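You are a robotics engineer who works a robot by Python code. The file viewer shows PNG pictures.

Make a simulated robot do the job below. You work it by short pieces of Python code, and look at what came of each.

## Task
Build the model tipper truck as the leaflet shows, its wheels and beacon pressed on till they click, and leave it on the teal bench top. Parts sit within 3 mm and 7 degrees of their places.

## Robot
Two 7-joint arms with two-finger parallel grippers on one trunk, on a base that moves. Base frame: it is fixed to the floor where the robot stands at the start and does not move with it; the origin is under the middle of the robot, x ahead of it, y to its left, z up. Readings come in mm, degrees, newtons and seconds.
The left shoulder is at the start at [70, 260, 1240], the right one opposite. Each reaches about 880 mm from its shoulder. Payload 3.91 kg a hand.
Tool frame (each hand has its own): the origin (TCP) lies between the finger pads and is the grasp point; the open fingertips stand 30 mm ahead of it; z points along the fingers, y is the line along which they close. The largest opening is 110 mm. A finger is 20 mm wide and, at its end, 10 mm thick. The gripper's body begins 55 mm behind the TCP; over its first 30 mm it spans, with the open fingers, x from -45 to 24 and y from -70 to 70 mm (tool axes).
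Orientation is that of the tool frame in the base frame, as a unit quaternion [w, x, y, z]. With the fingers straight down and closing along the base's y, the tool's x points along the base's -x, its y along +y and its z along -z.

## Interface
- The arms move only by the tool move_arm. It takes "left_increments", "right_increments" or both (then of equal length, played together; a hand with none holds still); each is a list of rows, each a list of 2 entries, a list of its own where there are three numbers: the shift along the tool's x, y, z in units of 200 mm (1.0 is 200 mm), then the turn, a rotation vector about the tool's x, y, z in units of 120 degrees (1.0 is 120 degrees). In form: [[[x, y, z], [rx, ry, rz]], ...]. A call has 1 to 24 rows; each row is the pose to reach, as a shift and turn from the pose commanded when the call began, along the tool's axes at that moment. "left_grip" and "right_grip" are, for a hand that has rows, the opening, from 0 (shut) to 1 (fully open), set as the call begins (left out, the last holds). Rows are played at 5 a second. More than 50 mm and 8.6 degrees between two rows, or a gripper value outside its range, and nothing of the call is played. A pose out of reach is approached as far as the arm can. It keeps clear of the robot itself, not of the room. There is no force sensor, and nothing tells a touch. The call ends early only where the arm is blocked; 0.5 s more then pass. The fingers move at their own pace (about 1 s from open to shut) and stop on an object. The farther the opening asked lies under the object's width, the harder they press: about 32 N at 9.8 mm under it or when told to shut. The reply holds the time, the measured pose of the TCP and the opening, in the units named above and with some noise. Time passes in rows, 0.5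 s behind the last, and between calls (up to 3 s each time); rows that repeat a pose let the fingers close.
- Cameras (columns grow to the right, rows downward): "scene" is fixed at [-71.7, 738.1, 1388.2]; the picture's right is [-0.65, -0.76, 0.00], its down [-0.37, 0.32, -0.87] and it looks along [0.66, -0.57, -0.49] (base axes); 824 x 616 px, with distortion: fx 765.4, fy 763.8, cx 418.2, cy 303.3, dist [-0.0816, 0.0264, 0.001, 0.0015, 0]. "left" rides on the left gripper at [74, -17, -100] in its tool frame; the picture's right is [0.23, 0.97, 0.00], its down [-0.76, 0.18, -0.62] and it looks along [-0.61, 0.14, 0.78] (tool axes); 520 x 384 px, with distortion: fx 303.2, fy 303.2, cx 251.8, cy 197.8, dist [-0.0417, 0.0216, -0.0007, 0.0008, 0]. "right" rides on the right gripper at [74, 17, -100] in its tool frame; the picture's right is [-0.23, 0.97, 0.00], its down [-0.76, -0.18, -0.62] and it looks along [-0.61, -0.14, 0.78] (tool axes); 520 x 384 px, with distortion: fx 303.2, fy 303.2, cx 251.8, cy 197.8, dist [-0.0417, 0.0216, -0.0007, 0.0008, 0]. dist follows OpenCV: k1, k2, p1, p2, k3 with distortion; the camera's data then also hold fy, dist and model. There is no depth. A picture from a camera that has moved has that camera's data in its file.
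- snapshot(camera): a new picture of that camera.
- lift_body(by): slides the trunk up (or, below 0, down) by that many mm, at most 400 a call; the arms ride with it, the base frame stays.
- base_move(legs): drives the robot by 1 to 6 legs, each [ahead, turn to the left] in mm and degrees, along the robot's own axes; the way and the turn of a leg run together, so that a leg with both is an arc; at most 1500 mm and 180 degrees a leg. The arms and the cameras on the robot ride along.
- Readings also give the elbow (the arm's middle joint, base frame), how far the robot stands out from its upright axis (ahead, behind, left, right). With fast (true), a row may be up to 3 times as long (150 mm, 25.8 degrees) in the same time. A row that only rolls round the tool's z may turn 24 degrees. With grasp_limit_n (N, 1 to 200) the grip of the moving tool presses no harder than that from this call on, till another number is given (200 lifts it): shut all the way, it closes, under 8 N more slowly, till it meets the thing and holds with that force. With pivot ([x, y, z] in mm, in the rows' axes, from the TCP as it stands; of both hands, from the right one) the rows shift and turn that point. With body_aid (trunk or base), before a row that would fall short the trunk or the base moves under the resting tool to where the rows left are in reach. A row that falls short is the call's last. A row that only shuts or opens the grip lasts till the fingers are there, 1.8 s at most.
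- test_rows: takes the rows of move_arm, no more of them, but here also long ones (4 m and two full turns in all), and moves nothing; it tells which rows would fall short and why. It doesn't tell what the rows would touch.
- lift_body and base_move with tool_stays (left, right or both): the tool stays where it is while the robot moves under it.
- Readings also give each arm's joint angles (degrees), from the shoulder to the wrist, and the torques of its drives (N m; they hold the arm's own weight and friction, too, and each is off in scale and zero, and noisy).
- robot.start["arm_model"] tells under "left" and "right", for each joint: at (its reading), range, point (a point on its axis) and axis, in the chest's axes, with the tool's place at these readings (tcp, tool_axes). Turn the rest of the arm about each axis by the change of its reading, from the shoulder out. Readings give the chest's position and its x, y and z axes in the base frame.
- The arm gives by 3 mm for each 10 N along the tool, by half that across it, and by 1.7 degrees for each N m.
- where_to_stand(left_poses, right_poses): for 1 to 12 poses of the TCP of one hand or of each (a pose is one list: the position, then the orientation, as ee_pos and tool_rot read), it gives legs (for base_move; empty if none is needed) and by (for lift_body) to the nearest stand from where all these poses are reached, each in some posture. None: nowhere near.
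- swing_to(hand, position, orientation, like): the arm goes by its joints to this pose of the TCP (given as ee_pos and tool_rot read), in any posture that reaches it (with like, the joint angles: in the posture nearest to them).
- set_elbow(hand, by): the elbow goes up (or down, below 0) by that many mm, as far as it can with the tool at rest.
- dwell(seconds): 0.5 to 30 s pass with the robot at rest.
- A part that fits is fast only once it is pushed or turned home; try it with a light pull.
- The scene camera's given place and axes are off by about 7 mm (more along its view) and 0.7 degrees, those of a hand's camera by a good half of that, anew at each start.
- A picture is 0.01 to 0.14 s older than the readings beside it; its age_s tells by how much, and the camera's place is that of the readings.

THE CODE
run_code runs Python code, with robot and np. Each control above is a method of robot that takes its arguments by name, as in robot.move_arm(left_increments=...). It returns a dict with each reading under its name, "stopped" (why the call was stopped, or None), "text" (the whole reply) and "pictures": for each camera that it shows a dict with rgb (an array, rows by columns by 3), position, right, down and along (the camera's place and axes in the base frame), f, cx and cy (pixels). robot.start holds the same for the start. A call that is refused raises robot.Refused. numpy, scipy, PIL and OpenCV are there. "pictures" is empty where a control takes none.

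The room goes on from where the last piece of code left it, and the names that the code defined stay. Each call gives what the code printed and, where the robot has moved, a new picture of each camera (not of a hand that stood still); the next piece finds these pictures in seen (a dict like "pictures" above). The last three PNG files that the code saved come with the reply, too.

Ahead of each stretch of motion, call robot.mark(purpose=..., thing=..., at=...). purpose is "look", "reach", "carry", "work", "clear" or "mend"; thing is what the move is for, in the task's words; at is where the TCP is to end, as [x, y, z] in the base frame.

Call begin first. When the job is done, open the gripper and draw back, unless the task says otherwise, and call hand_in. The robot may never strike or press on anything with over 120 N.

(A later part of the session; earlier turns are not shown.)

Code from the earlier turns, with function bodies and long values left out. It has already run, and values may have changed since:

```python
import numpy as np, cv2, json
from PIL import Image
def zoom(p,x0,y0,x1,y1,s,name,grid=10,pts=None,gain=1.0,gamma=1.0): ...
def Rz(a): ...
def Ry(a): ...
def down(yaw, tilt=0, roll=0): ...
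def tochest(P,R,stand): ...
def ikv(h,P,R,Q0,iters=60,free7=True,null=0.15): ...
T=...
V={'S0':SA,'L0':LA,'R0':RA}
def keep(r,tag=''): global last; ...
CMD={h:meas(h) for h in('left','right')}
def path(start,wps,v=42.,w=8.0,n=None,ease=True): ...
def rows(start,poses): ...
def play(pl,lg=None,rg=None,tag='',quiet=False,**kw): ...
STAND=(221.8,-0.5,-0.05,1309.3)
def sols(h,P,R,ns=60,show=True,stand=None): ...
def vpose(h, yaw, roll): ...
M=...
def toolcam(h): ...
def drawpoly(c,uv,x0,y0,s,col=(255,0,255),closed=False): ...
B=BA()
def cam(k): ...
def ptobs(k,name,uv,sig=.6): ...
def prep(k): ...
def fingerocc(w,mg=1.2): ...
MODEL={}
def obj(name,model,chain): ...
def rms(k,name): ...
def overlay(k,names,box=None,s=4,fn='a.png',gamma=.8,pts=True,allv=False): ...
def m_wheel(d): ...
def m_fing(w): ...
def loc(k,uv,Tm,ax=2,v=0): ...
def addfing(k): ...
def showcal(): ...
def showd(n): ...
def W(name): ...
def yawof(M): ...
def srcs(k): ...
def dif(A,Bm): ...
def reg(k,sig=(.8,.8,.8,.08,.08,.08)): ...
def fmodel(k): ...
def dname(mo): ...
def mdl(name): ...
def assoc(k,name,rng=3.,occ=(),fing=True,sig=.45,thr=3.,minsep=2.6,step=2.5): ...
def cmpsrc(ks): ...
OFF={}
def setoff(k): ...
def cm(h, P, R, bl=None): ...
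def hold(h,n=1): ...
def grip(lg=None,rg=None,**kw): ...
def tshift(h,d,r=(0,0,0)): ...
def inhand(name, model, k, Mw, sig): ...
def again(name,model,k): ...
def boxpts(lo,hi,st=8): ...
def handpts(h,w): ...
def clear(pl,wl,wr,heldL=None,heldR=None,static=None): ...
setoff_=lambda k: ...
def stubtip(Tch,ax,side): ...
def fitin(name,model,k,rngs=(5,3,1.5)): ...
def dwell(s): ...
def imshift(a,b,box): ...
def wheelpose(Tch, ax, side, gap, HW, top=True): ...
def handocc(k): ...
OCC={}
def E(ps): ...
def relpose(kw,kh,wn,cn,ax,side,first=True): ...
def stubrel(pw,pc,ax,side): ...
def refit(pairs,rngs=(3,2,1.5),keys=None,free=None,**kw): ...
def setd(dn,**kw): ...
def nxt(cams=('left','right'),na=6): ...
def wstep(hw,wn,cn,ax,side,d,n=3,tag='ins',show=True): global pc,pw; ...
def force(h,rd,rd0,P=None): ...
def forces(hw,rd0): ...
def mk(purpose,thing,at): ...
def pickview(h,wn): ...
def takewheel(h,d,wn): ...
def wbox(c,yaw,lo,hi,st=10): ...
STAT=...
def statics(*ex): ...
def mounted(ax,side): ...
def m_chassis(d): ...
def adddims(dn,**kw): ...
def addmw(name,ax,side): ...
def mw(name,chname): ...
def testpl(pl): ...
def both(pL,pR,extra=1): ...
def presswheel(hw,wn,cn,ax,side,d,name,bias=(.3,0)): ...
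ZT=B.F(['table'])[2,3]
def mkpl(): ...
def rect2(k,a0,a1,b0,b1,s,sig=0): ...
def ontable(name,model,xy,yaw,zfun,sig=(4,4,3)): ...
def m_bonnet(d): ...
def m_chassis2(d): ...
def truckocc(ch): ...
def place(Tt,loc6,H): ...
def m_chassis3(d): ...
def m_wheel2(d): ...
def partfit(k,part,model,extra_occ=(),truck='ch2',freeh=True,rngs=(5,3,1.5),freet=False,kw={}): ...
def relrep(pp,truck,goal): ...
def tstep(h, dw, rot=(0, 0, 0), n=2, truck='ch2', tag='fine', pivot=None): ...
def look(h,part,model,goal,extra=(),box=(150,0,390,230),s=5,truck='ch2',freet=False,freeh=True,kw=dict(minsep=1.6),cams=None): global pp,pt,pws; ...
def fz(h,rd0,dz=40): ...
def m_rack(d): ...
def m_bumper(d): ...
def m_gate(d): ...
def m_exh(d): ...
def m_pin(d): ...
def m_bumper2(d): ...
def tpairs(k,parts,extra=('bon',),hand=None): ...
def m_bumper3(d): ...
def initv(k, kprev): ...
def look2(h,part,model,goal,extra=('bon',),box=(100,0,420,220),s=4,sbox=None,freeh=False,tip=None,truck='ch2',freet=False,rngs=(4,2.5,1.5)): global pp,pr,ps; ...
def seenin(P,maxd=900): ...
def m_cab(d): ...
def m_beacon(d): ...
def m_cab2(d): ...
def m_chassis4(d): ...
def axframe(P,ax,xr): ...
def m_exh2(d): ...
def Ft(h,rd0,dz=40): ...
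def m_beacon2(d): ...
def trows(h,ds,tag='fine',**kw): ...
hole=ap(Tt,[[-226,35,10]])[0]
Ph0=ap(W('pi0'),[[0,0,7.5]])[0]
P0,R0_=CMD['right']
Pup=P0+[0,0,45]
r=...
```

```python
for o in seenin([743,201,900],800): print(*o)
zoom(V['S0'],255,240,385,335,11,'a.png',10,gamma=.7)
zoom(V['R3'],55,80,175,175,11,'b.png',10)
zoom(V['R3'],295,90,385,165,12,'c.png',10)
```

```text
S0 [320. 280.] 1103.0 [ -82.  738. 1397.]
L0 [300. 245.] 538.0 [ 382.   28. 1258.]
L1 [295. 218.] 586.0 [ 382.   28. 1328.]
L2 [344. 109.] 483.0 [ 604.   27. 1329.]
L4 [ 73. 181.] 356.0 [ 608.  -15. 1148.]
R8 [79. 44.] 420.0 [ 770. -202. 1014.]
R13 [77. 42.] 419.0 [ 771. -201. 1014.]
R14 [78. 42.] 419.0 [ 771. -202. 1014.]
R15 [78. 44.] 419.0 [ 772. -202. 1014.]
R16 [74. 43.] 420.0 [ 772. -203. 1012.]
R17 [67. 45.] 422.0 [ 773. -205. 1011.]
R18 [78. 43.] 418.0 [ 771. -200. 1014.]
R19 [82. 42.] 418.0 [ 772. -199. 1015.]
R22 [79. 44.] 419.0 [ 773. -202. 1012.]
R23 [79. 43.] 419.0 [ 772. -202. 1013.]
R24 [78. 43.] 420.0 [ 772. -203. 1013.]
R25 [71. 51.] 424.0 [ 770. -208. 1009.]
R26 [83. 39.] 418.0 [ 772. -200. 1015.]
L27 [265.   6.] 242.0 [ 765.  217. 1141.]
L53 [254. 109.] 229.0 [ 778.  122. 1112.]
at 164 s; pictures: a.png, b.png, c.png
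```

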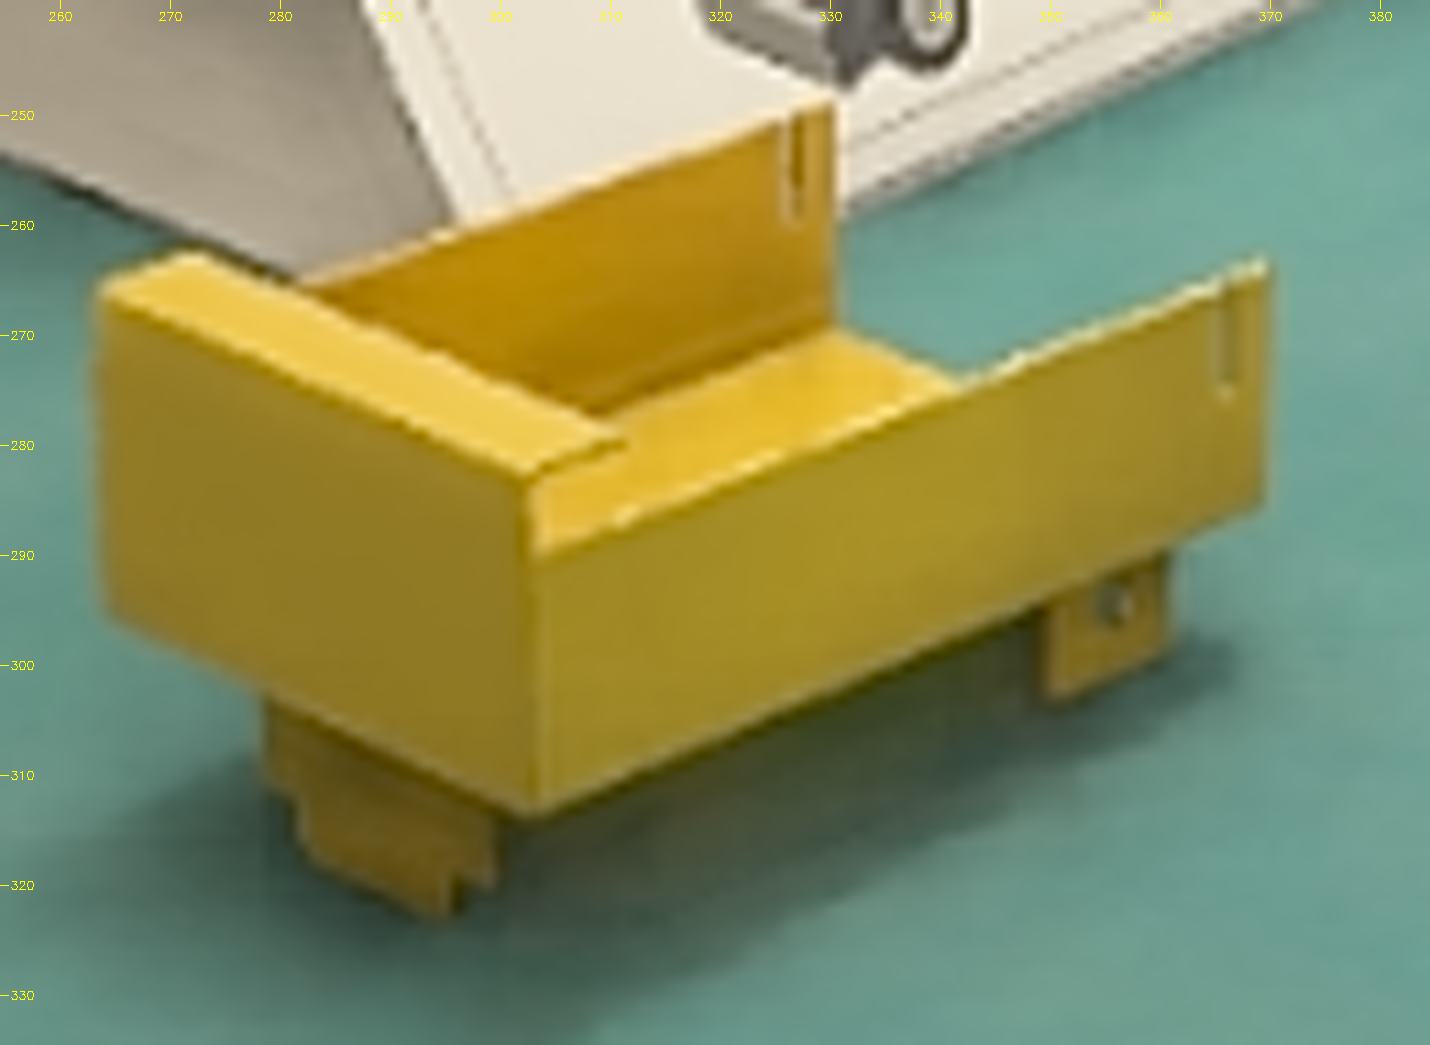

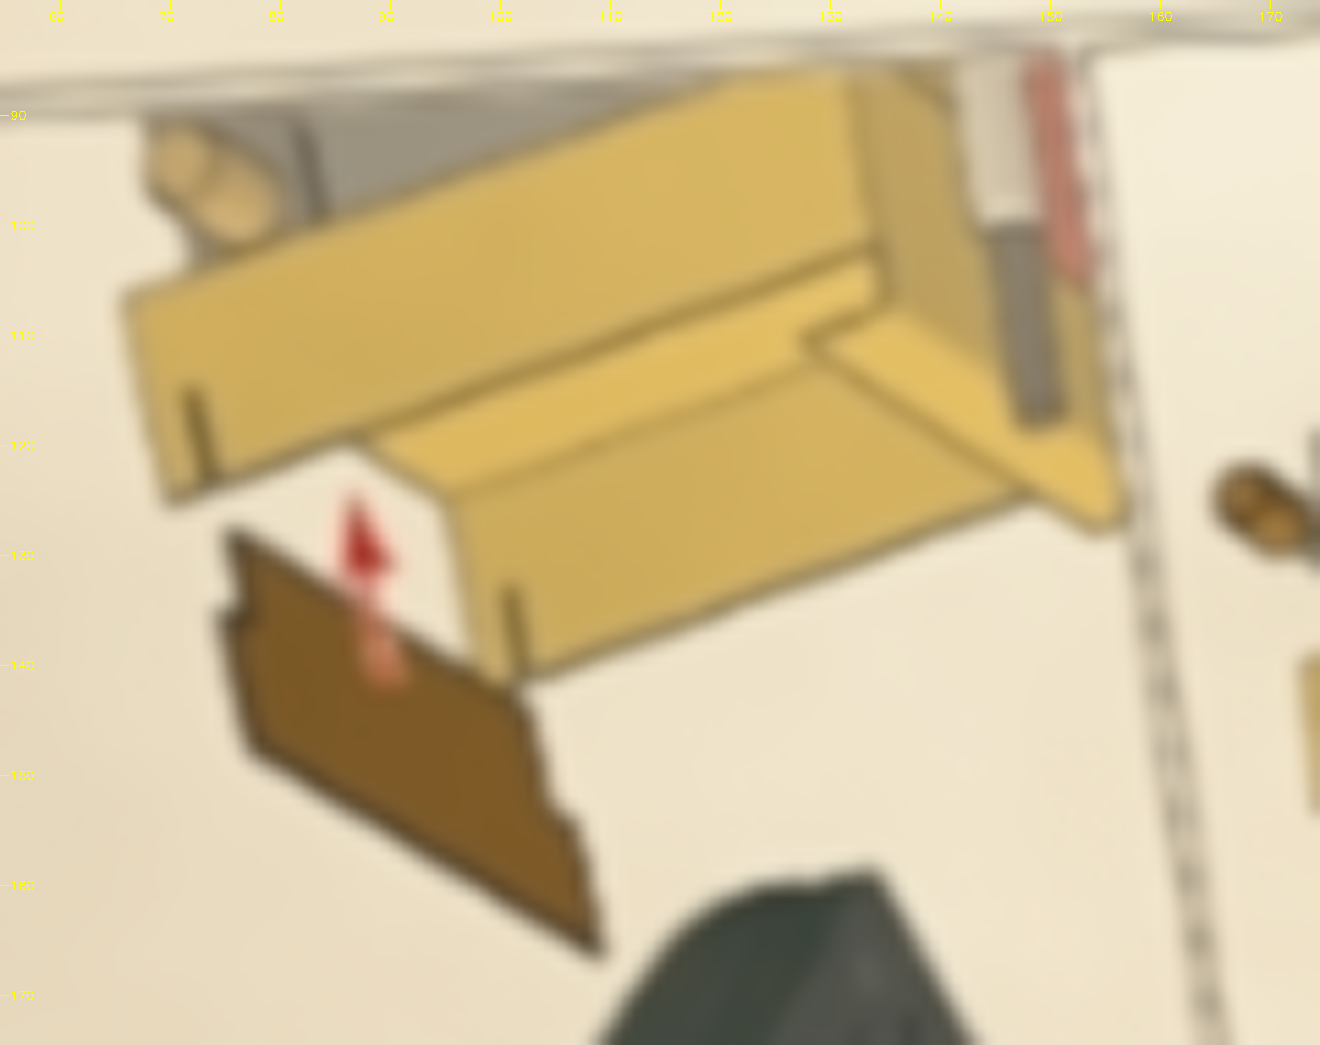

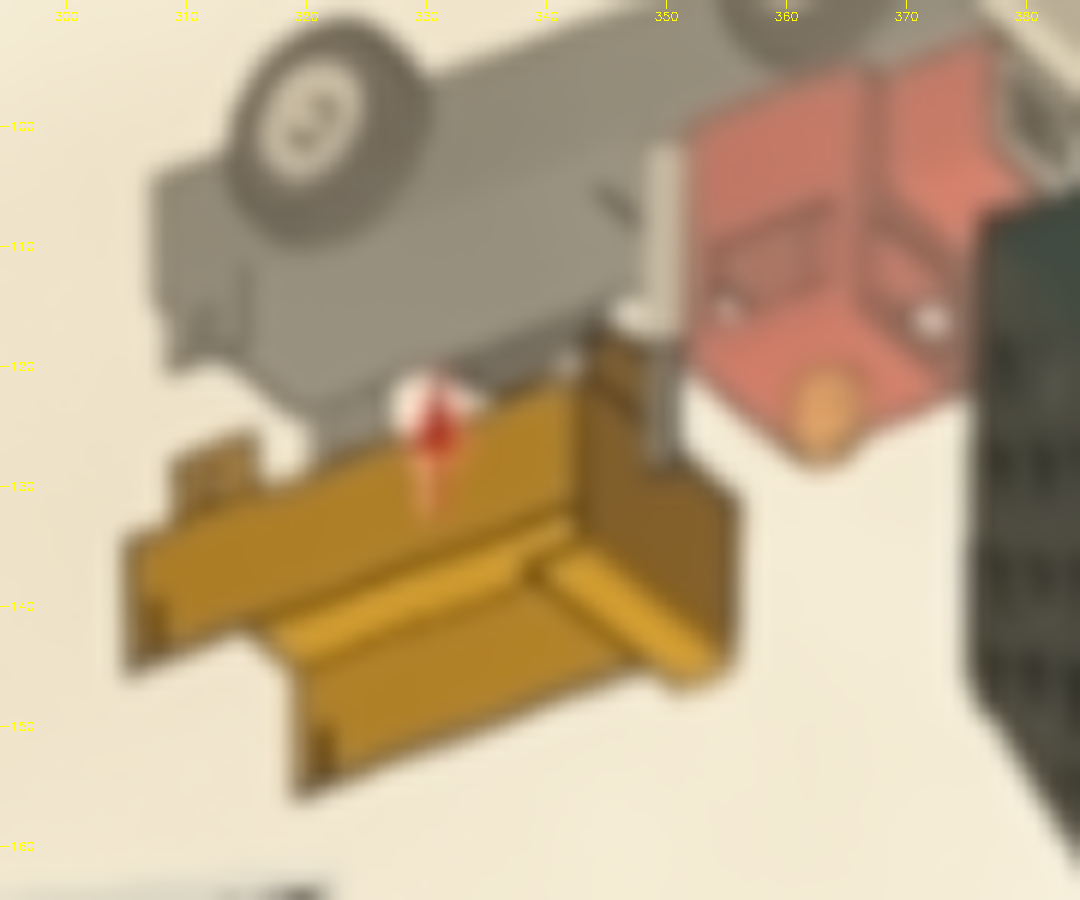

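```python
def m_tip(d):
    m=M(); xf,xr,w,zf,zs,zc,cl,sw,tw,td,ly,l0,l1,lz,hx,hz,gx,gd,rb=[d[k] for k in('xf','xr','w','zf','zs','zc','cl','sw','tw','td','ly','l0','l1','lz','hx','hz','gx','gd','rb')]; t=1.2; wc=d['wc']
    m.face([(xf-.3,w-.6,zf+.6),(xr,w-.6,zf+.6),(xr,-w+.6,zf+.6),(xf-.3,-w+.6,zf+.6)])
    xm=xf-.6; m.face([(xm,wc,zf+.5),(xm,wc,zc-.6),(xm,-wc,zc-.6),(xm,-wc,zf+.5)]); m.face([(xm,wc,zc-.6),(xf-cl,wc,zc-.6),(xf-cl,-wc,zc-.6),(xm,-wc,zc-.6)])
    m.bend((xf-rb,wc,zc-rb),(xf-rb,-wc,zc-rb),1,rb,(1,0,1)); m.line((xf-cl,wc,zc-.5),(xf-cl,-wc,zc-.5),w=.8); m.bend((xf-rb,wc,zf+rb),(xf-rb,-wc,zf+rb),1,rb,(1,0,-1))
    m.line((xr,w-2,zf+.6),(xr,-w+2,zf+.6),w=.8)
    for s in(1,-1):
        y=s*(w-.6); m.face([(xm,y,zf+.6),(xm,y,zs),(gx+1,y,zs),(gx+1,y,zf+.6)]); m.face([(gx-1,y,zf+.6),(gx-1,y,zs),(xr,y,zs),(xr,y,zf+.6)]); m.face([(gx-1,y,zf+.6),(gx-1,y,zs-gd),(gx+1,y,zs-gd),(gx+1,y,zf+.6)])
        m.bend((xf-1,s*(w-.6),zs-.6),(gx+2,s*(w-.6),zs-.6),0,.72,(0,s,1)); m.bend((xf-1,s*(w-.6),zs-.6),(gx+2,s*(w-.6),zs-.6),0,.72,(0,-s,1),k='x')
        m.bend((xf-1,s*(w-rb),zf+rb),(xr,s*(w-rb),zf+rb),0,rb,(0,s,-1)); m.line((xr,y,zf+1),(xr,y,zs),w=.8)
        m.line((xf-cl,s*wc,zc-.5),(xf-1,s*wc,zc-.5),w=.8); m.line((xm,s*wc,zc-1),(xm,s*wc,zs+.5),w=.6); m.line((xm,s*w,zs),(xm,s*w,zf+2),w=.6)
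        m.line((gx,y,zs-1),(gx,y,zs-gd+1),'c',.6)
        q=[(l0,s*ly,zf),(l0,s*ly,lz),(l1,s*ly,lz),(l1,s*ly,zf)]; m.poly(q,closed=False,w=.8); m.circ((hx,s*ly,hz),1,d['hr'],w=.4)
    tp=2.; q=[(0,sw,zf),(0,sw,0),(0,tw,0),(0,tw,-td+2.5),(0,tw-tp,-td),(0,-tw+tp,-td),(0,-tw,-td+2.5),(0,-tw,0),(0,-sw,0),(0,-sw,zf)]; m.poly(q,closed=False,face=False,w=.8)
    m.face([q[0],q[1],q[8],q[9]]); m.face(q[2:8])
    return m
MODEL['tip']=m_tip
B.dims('d_tip',dict(xf=(9.7,2),xr=(-120.3,2),w=(41.5,1),wc=(41.5,1),zf=(20,2),zs=(55,3),zc=(65,3),cl=(16,1.5),sw=(22,3),tw=(14.8,.4),td=(9,1.5),ly=(32,1.5),l0=(-89.3,2),l1=(-111.3,2),lz=(.5,1.5),hx=(-100.3,.5),hz=(10,.4),hr=(3.4,.2),gx=(-111.7,2),gd=(16,2),rb=(1.8,.4)))
Rt0=Rz(98.4)@Ry(-4.6); c=np.array([693.5,259.3,935])-Rt0@np.array([9.7,41.5,65]); c[2]=ZT+9; print(c)
B.frame('ti0',T(c,Rt0),[4,4,2,.15,2,2]); obj('ti0','tip',['ti0'])
def ovs(items,names,s,fn,cols=2,**kw):
    t=[overlay(k,names,b,s,None,**kw) for k,b in items]; H_=max(x.shape[0] for x in t); W_=max(x.shape[1] for x in t); t=[np.pad(x,((0,H_-x.shape[0]),(0,W_-x.shape[1]),(0,0))) for x in t]
    while len(t)%cols: t.append(t[0]*0)
    Image.fromarray(np.vstack([np.hstack(t[i:i+cols]) for i in range(0,len(t),cols)])).save(fn)
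ovs([('S0',(250,235,390,335)),('L2',(275,60,415,160)),('L0',(230,195,370,295)),('L1',(225,170,365,270)),('L4',(0,130,140,230)),('R8',(10,0,150,100))],['ti0'],5,'a.png',pts=False)
overlay('L53',['ti0'],(160,0,370,230),5,'b.png',pts=False)
```

```text
[735.21 260.95 869.31]
at 164 s; pictures: a.png, b.png
```

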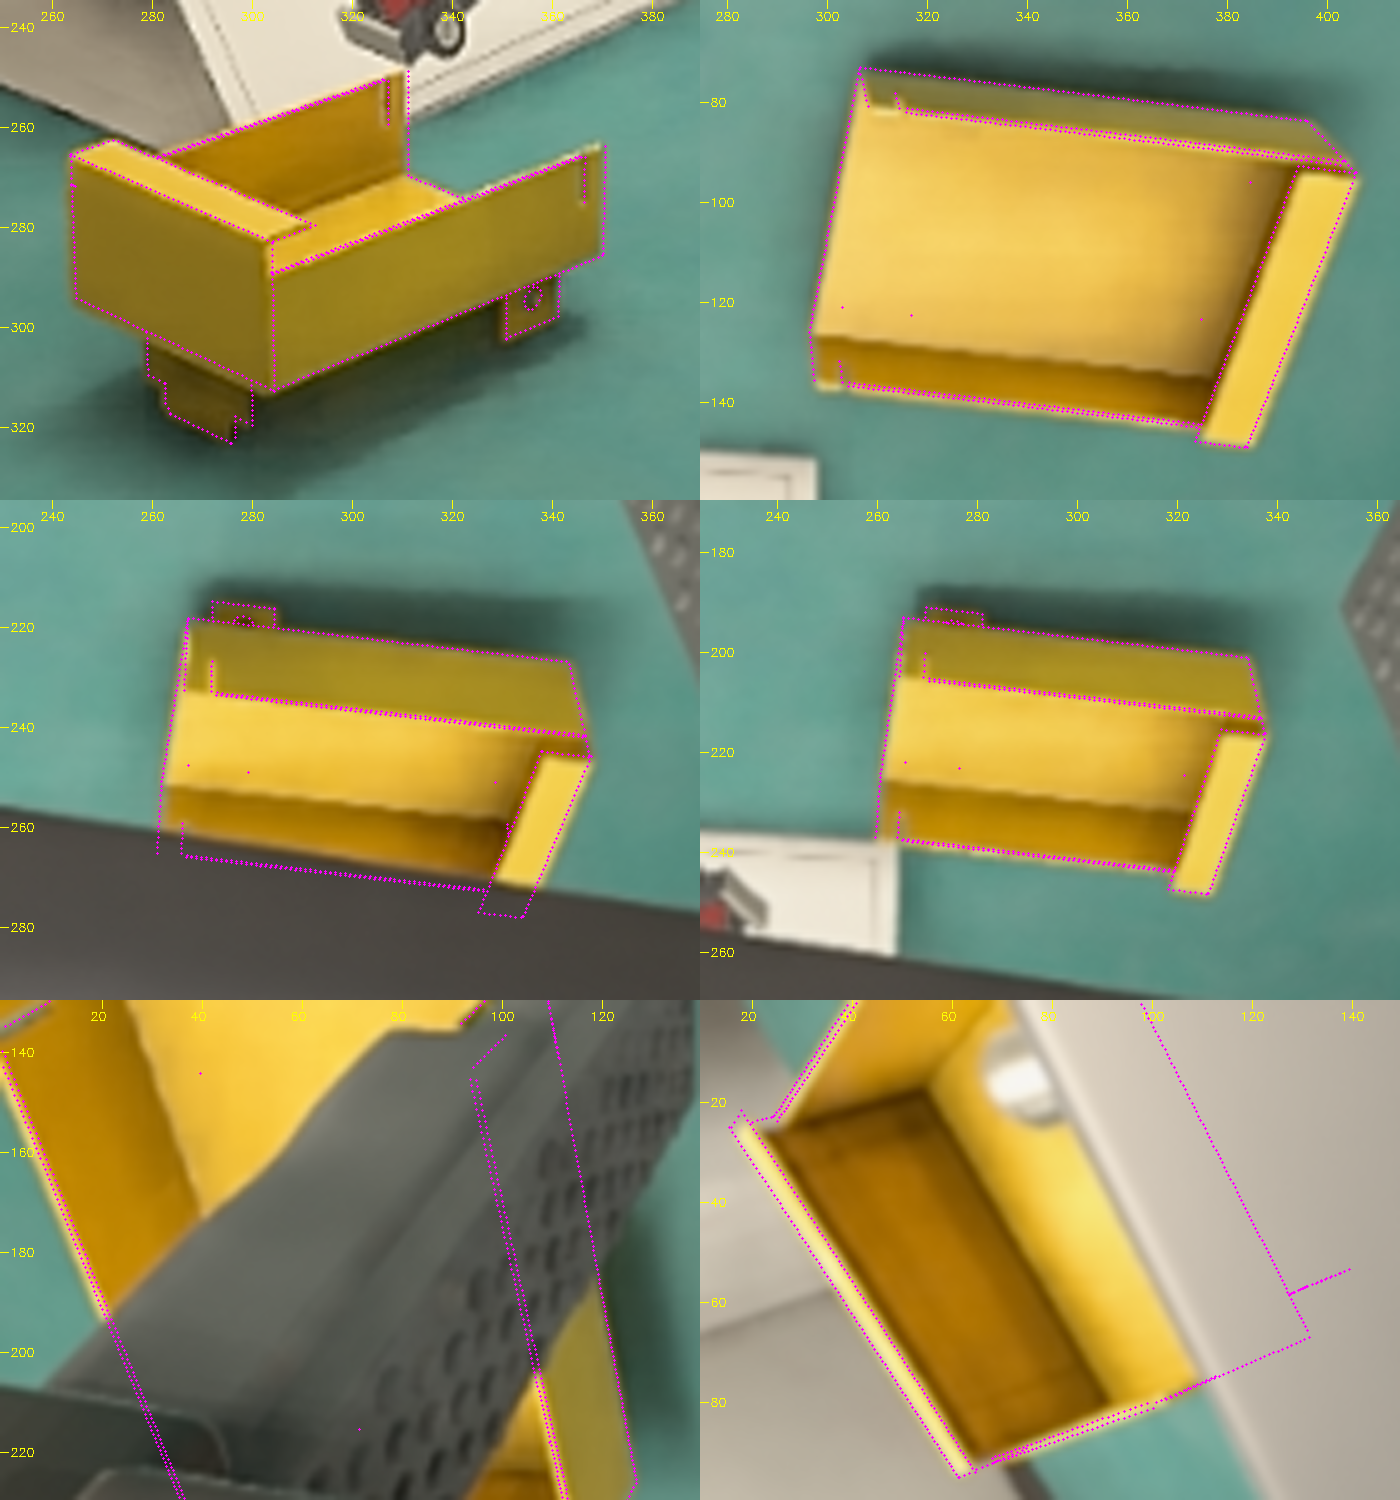

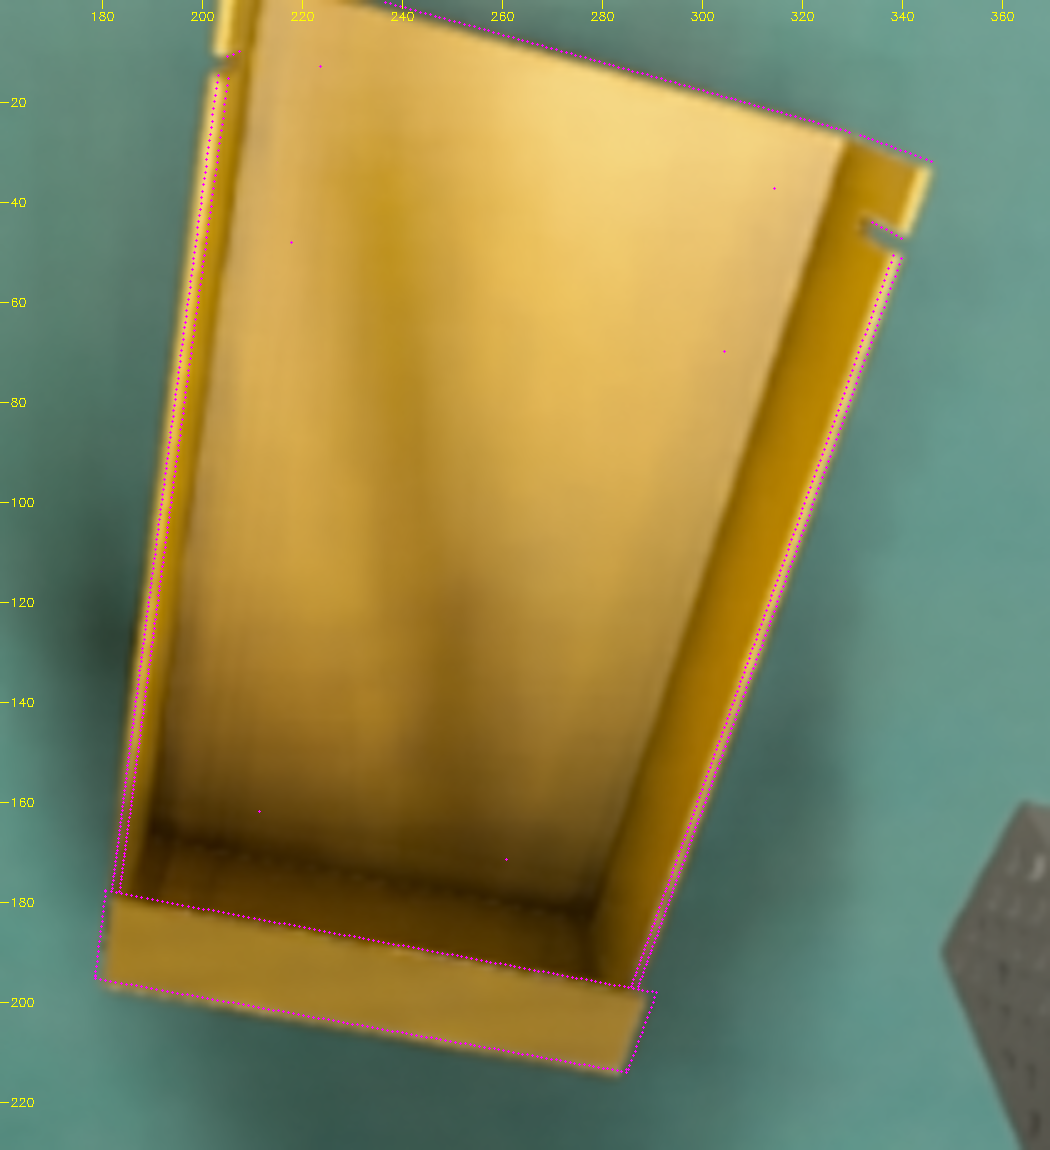

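```python
def m_tip2(d):
    m=m_tip(d); w,zs,zf,xf,xr,gx=[d[k] for k in('w','zs','zf','xf','xr','gx')]
    m.Y=[y for y in m.Y if y[4]!='x' and abs(y[3]-.72)>1e-6]
    m.L=[l for l in m.L if l[2]!='c']
    for s in(1,-1):
        for a,b in((xf-1,gx+1.6),(gx-1.6,xr)): m.Y.append((np.array([a,s*(w-.6),zs-.55]),np.array([b,s*(w-.6),zs-.55]),0,.68,'e',.7,np.array([0,s*.92,.39])))
        m.line((xf-3,s*(w-1.2),zf+1.2),(xr,s*(w-1.2),zf+1.2),w=.5)
        y=s*(w-.6); gw=d['gw']/2
        m.line((gx-gw,y,zs),(gx-gw,y,zs-d['gd']),w=.6); m.line((gx+gw,y,zs),(gx+gw,y,zs-d['gd']),w=.6)
    return m
MODEL['tip']=m_tip2; adddims('d_tip',gw=(2.2,.3))
def on_tip():
    d=B.d('d_tip'); Mx=B.F(['ti0']); zt=B.F(['table'])[2,3]; return (ap(Mx,[[0,0,-d['td']],[d['l1'],d['ly'],d['lz']],[d['l1'],-d['ly'],d['lz']]])[:,2]-zt)/.15
B.add('ti0_on',['ti0','d_tip'],on_tip,100)
B.add('lugmid',['d_tip'],lambda:np.array([(B.d('d_tip')['l0']+B.d('d_tip')['l1'])/2-B.d('d_tip')['hx']])/.2,100)
tp_=[(k,'ti0') for k in('S0','S53','L0','L1','L2','L4','L53','R8','L27')]
OCC[('R8','ti0')]=['chR@R8']; OCC[('S53','ti0')]=[handocc('L53')]
refit(tp_,(2.5,2,1.5,1.5),keys=E(tp_)+['ti0_on','lugmid'],free=['ti0','d_tip','v_L53','v_L2','v_L4','v_L27'],minsep=1.5,step=1.5)
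print(W('ti0')[:3,3],B.x['ti0'],B.sd('ti0'),[rms(*p) for p in tp_],B.x['v_L53']); showd('d_tip')
ovs([('S0',(255,240,385,335))],['ti0'],11,'a.png',cols=1); overlay('L53',['ti0'],(160,0,370,230),5,'b.png')
```

```text
[735.38 262.1  868.55] [ 1.05 -0.34 -0.85 -0.19  0.66  0.13] [0.24 0.12 0.7  0.07 0.11 0.05] [(259, 0.41), (244, 0.36), (154, 0.49), (222, 0.45), (341, 0.16), (147, 0.22), (659, 0.49), (160, 0.77), (384, 0.67)] [-0.19 -0.11 -0.33 -0.02  0.06  0.05]
d_tip {'xf': '9.39(0.27)', 'xr': '-120.83(0.26)', 'w': '41.78(0.06)', 'wc': '40.58(0.10)', 'zf': '18.95(0.70)', 'zs': '54.89(0.70)', 'zc': '65.69(0.71)', 'cl': '16.35(0.11)', 'sw': '22.11(0.39)', 'tw': '14.80(0.40)', 'td': '8.32(0.71)', 'ly': '32.38(0.28)', 'l0': '-88.49(0.45)', 'l1': '-111.64(0.43)', 'lz': '-0.61(0.70)', 'hx': '-100.10(0.34)', 'hz': '10.03(0.39)', 'hr': '3.38(0.20)', 'gx': '-112.08(0.31)', 'gd': '16.00(2.00)', 'rb': '1.85(0.24)', 'gw': '2.05(0.21)'}
at 164 s; pictures: a.png, b.png
```

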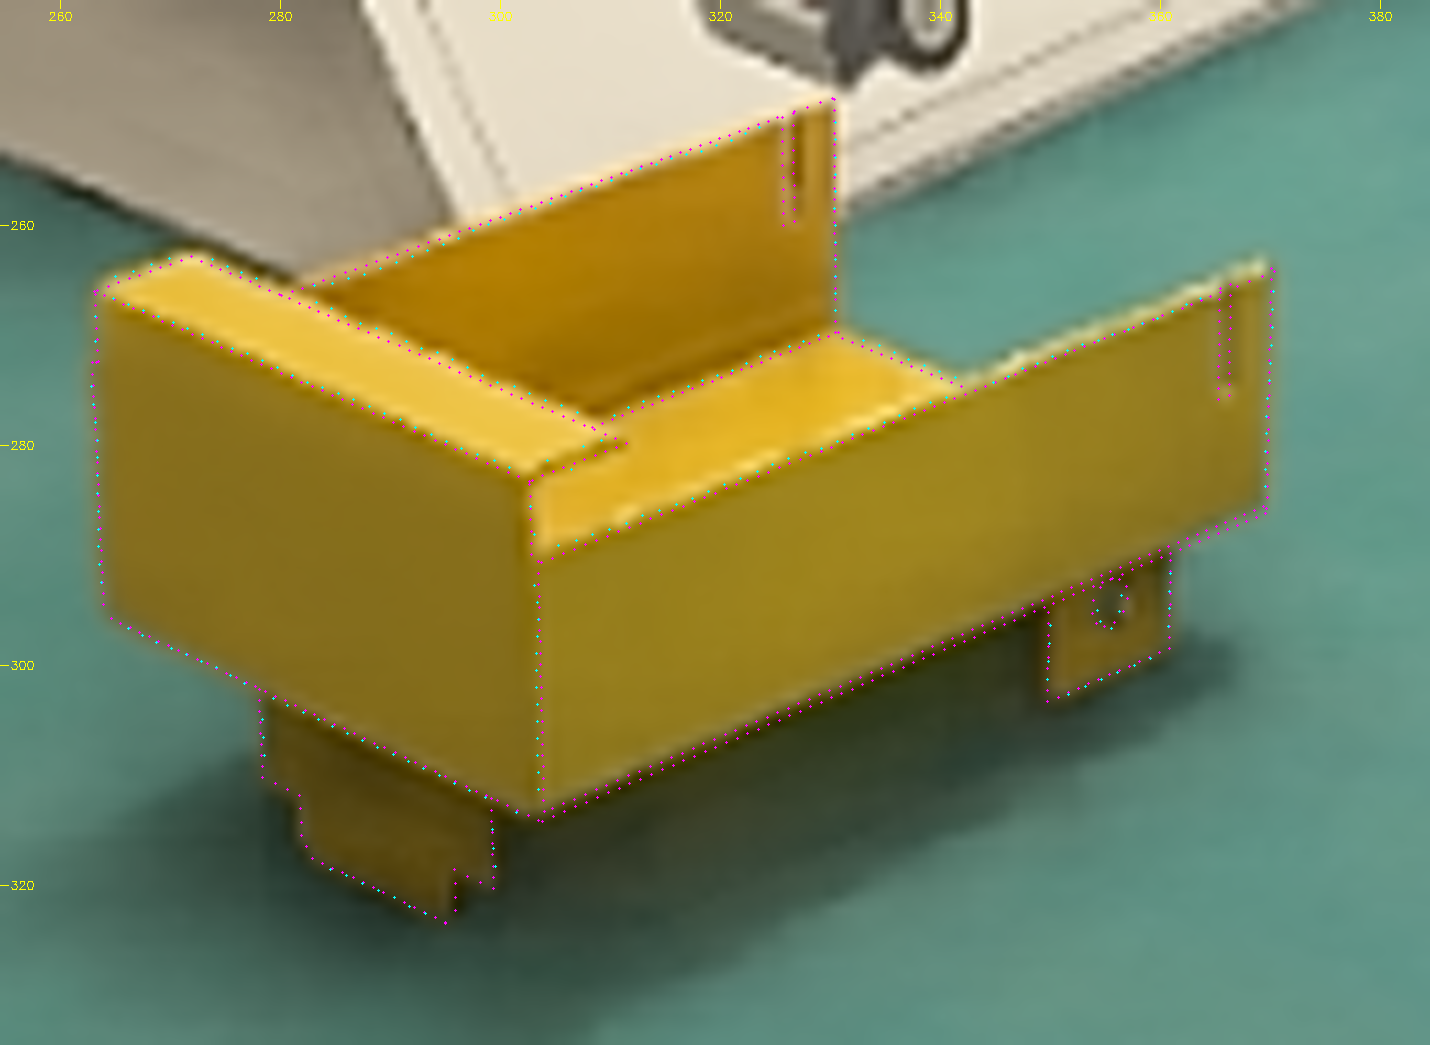

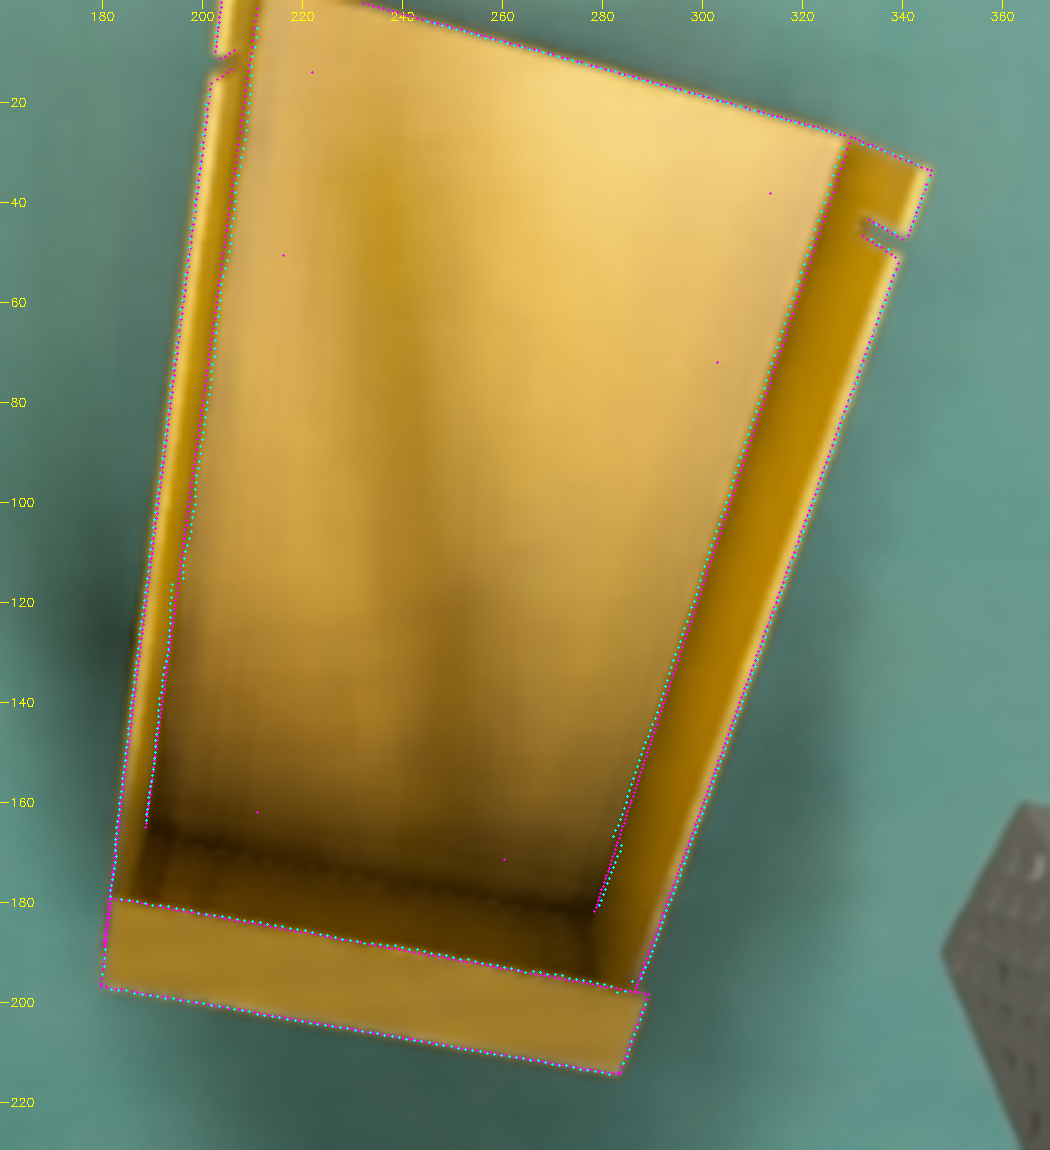

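```python
setd('d_tip',lz=(0,.1)); refit(tp_,(1.5,),keys=E(tp_)+['ti0_on','lugmid'],free=['ti0','d_tip','v_L53','v_L2','v_L4','v_L27'],minsep=1.5,step=1.5); showd('d_tip')
B.x['o_cab'][2]=0; B.x['o_cab'][3:5]=0; B.sg['o_cab'][:]=[.6,.5,.2,.2,.2,.5]; EX=('bon','bum','cab','exh','bea')
STAT['beacon']=ap(W('bea'),boxpts([-9,-9,0],[9,9,19],3))
P0,R0_=CMD['right']
pA=hold('right',2)+path(CMD['right'],[(P0+[0,0,36],R0_)],n=2,ease=False)
Rg=down(282,20); Ph0=ap(W('pi0'),[[0,0,7.5]])[0]; Pg=Ph0-Rg@np.array([2.5,0,27]); OFF['right']=np.array([0.5,.2,0.3,0,0,0]); print(Pg)
pB=path(pA[-1],[(pA[-1][0]+[50,-90,8],down(196,3),30),cm('right',Pg-Rg[:,2]*42+[0,0,6],Rg,12),cm('right',Pg-Rg[:,2]*22,Rg)],v=42,w=8.2); pB+=path(pB[-1],[cm('right',Pg,Rg)],n=2,ease=False); pB+=[pB[-1]]
print(np.array([p[0] for p in pA+pB]).round(0).T); print(len(pA),len(pB)); testpl({'right':pA+pB}); clear({'right':pA+pB},104,34,static=statics())
q=np.array([last['right_joint angles']]); 
for P,R in pB:
    Pc,Rc=tochest(P,R,STAND); q,e_,m_,_=ikv('right',Pc[None],Rc[None],q,40,null=.1)
print(q.round(0),e_)
```

```text
d_tip {'xf': '9.39(0.27)', 'xr': '-120.85(0.26)', 'w': '41.77(0.06)', 'wc': '40.60(0.10)', 'zf': '19.50(0.22)', 'zs': '55.63(0.23)', 'zc': '66.24(0.27)', 'cl': '16.36(0.11)', 'sw': '22.09(0.39)', 'tw': '14.80(0.40)', 'td': '7.75(0.28)', 'ly': '32.33(0.28)', 'l0': '-88.50(0.45)', 'l1': '-111.69(0.43)', 'lz': '-0.01(0.10)', 'hx': '-100.13(0.34)', 'hz': '10.07(0.38)', 'hr': '3.36(0.20)', 'gx': '-112.15(0.31)', 'gd': '16.00(2.00)', 'rb': '1.86(0.24)', 'gw': '2.09(0.21)'}
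[ 886.41 -505.18  970.69]
[[ 610.  610.  610.  610.  621.  641.  662.  682.  702.  722.  743.  763.  783.  804.  824.  844.  865.  883.  884.  885.  886.  886.]
 [  -0.   -0.   -0.   -0.  -20.  -57.  -93. -130. -166. -203. -239. -276. -312. -349. -385. -422. -458. -493. -498. -502. -505. -505.]
 [1000. 1000. 1018. 1036. 1038. 1041. 1043. 1041. 1039. 1036. 1034. 1031. 1028. 1026. 1023. 1021. 1018. 1009.  991.  981.  970.  970.]]
4 18
22 rows: every row is in reach
LR gap / height L / height R / static L,R
[[ 92  92  92  92 101 112 130 153 179 208 236 262 289 318 349 383 418 452 458 462 467 467]
 [122 122 122 122 122 122 122 122 122 122 122 122 122 122 122 122 122 122 122 122 122 122]
 [110 110 128 146 147 150 152 150 147 144 141 138 135 133 130 128 126 117  99  89  78  78]
 [ 44  44  44  44  44  44  44  44  44  44  44  44  44  44  44  44  44  44  44  44  44  44]
 [  2   2   8  20  20  23  47  83 122 134 125 117  99  89  83  78  50  29  13  10  10  10]]
[[  84.   27. -102.   31.  -75.  -10.  173.]] [0.]
at 164 s; pictures: scene
```

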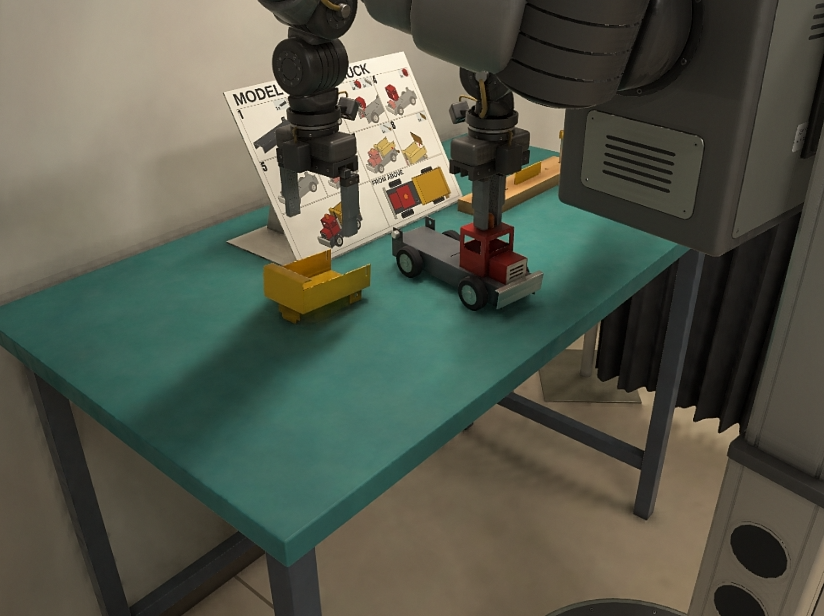

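```python
def pinplan(yw,tl):
    Rg=down(yw,tl); Pg=Ph0-Rg@np.array([2.5,0,27])
    pB=path(pA[-1],[(pA[-1][0]+[50,-90,8],down(196,3),30),cm('right',Pg-Rg[:,2]*42+[0,0,6],Rg,12),cm('right',Pg-Rg[:,2]*22,Rg)],v=42,w=8.2); pB+=path(pB[-1],[cm('right',Pg,Rg)],n=2,ease=False); pB+=[pB[-1]]
    return Pg,Rg,pB
for tl in(18,):
    for yw in(260,264,268,272,280,290,300,310,320):
        Pg,Rg,pB=pinplan(yw,tl); r=robot.test_rows(right_increments=rows(CMD['right'],([pA[-1]]+pB[:-1]+[(Pg+[0,0,35],Rg)])[:24])); print(tl,yw,len(pB),r['text'][:130])
```

```text
18 260 19 right hand would fall short: row 16, 17, 18, 19, 20 (row 16: joint 3 at its end (1 is at the shoulder); short by 10.0 mm and 1.0 d
18 264 19 right hand would fall short: row 19 (row 19: joint 3 at its end (1 is at the shoulder); short by 12.0 mm and 0.0 degrees; another 
18 268 19 every row is in reach
18 272 19 every row is in reach
18 280 18 every row is in reach
18 290 19 every row is in reach
18 300 20 right hand would fall short: row 20, 21 (row 20: joint 3, 7 at its end (1 is at the shoulder); short by 13.0 mm and 1.0 degrees; a
18 310 21 right hand would fall short: row 18, 19, 20, 21, 22 (row 18: joint 3, 7 at its end (1 is at the shoulder); short by 23.0 mm and 5.
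18 320 23 right hand would fall short: row 19, 20, 21, 22, 23, 24 (row 19: joint 3, 7 at its end (1 is at the shoulder); short by 16.0 mm an
at 164 s; pictures: scene
```

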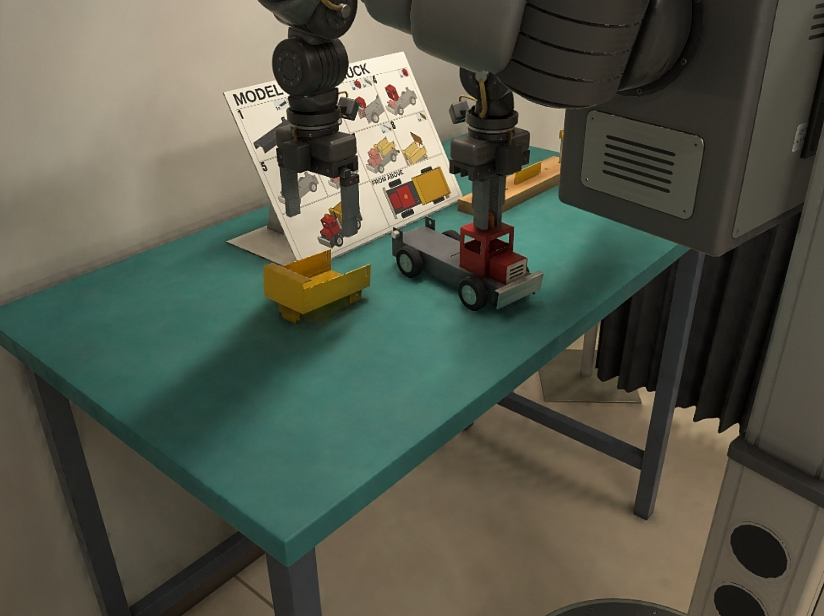

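```python
mk('clear','beacon',pA[-1][0]); r=play({'right':pA},rg=34,tag='clear beacon',quiet=True)
i=nxt(('right','scene'),8); k='R%d'%i; ks_='S%d'%i
pr=tpairs(k,[],EX); ps=tpairs(ks_,[],EX,hand=k); tr=[p for p in pr if p[1] not in('bea',)]
refit(tr,(5,3,1.5),keys=E(tr),free=['v_'+k],minsep=1.6); refit(pr+ps,(2.5,1.5),keys=E(pr+ps),free=['v_'+k,'o_cab','o_bea','o_exh'],minsep=1.4,step=1.2)
print(k,'cab',to6(B.F(['o_cab'])),'beacon',B.x['o_bea'],B.sd('o_bea'),'exh',to6(B.F(['o_exh'])),rms(k,'bea'),rms(ks_,'bea'),rms(k,'cab'),rms(ks_,'ch2'))
overlay(ks_,['ch2','cab','exh','bea'],(450,190,530,290),10,'b.png',pts=False)
```

```text
R89 cab [-65.94  -0.49   0.1   -0.05  -0.12   0.25] beacon [-0.17 -0.05  0.32  0.09  0.02  0.  ] [0.12 0.08 0.34 0.28 0.29 0.  ] exh [-102.85   22.19    0.02    0.04    0.99    0.  ] (91, 0.31) (21, 0.77) (342, 0.23) (193, 0.27)
at 166 s; pictures: scene, right, b.png
```

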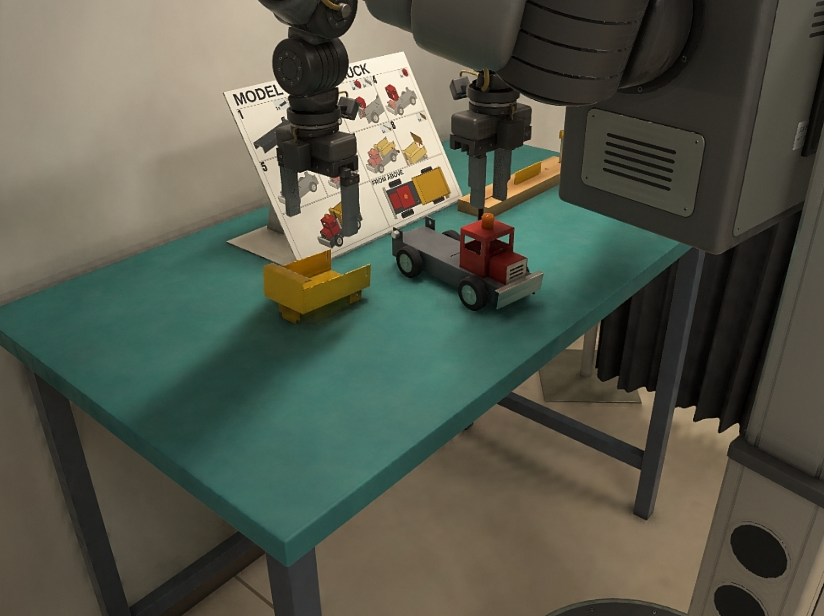

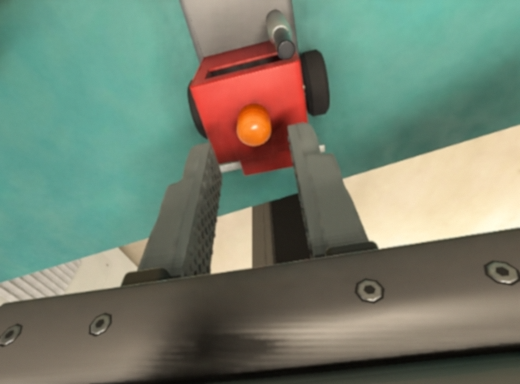

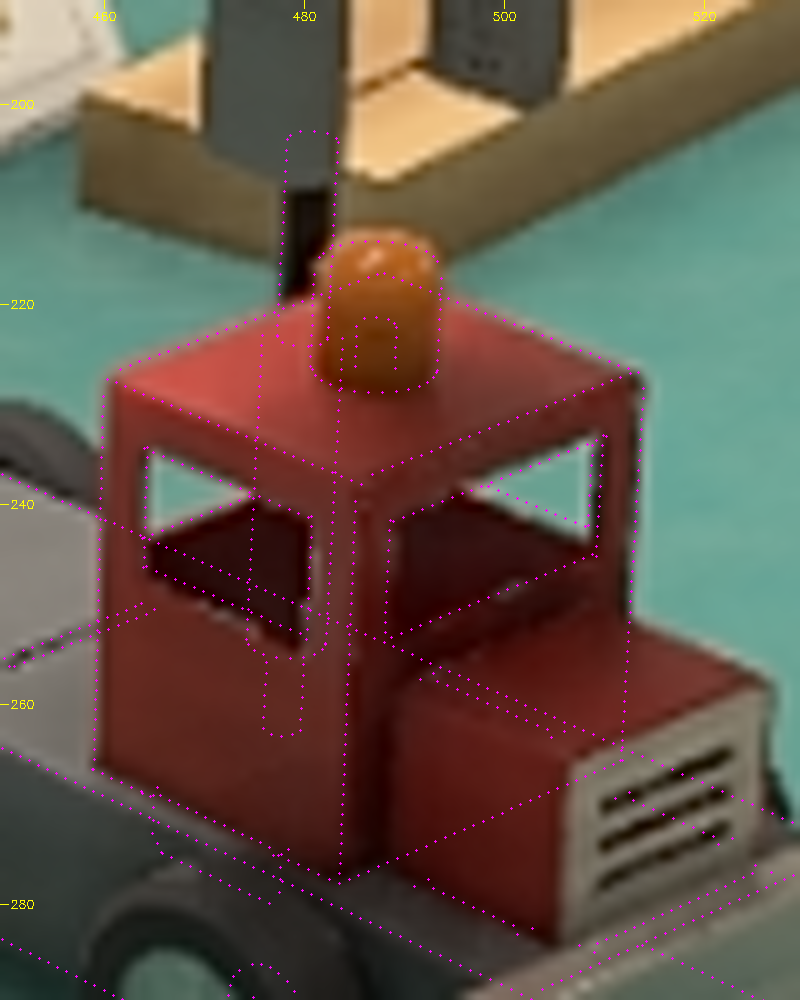

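```python
TL=18; Pg,Rg,pB=pinplan(279,TL)
pB1=pB[:-3]; pB1=pB1+[pB1[-1]]; print(pB1[-1][0],Pg)
mk('reach','hinge pin',Pg); r=play({'right':pB1},rg=34,tag='reach pin')
i=nxt(('right',),8); k='R%d'%i
RP3=['rack','ga0','pi0']; prs=[(k,n) for n in RP3]
for _,n in prs: OCC[(k,n)]=[q for q in RP3 if q!=n]
refit(prs,(6,3,1.5),keys=E(prs),free=['v_'+k],minsep=1.8)
H=inv(B.F(['v_'+k]))@W('pi0'); print(k,'head centre in tool',ap(H,[[0,0,7.5]]),H[:3,2],[rms(*p) for p in prs],B.x['v_'+k])
overlay(k,RP3,(100,0,420,260),4,'a.png',pts=False)
```

```text
[ 885.34 -499.51  991.53] [ 886.9  -506.02  970.91]
right pos [ 886.4 -499.7  994. ] err(tool) [-1.1   1.02 -2.24] rot [ 0.05 -0.04  0.12] grip 33.8 q [96.6, 24.2, -142.3, 44.8, -61.5, 20.6, -162.3]
t 169.3 stopped None chest [221.8, 0.2, 1306.4]
R90 head centre in tool [[ 4.58 -0.37 52.21]] [-0.31 -0.   -0.95] [(164, 0.12), None, (64, 0.45)] [ 1.05 -1.14 -0.27  0.09 -0.06 -0.05]
at 169 s; pictures: scene, right, a.png
```

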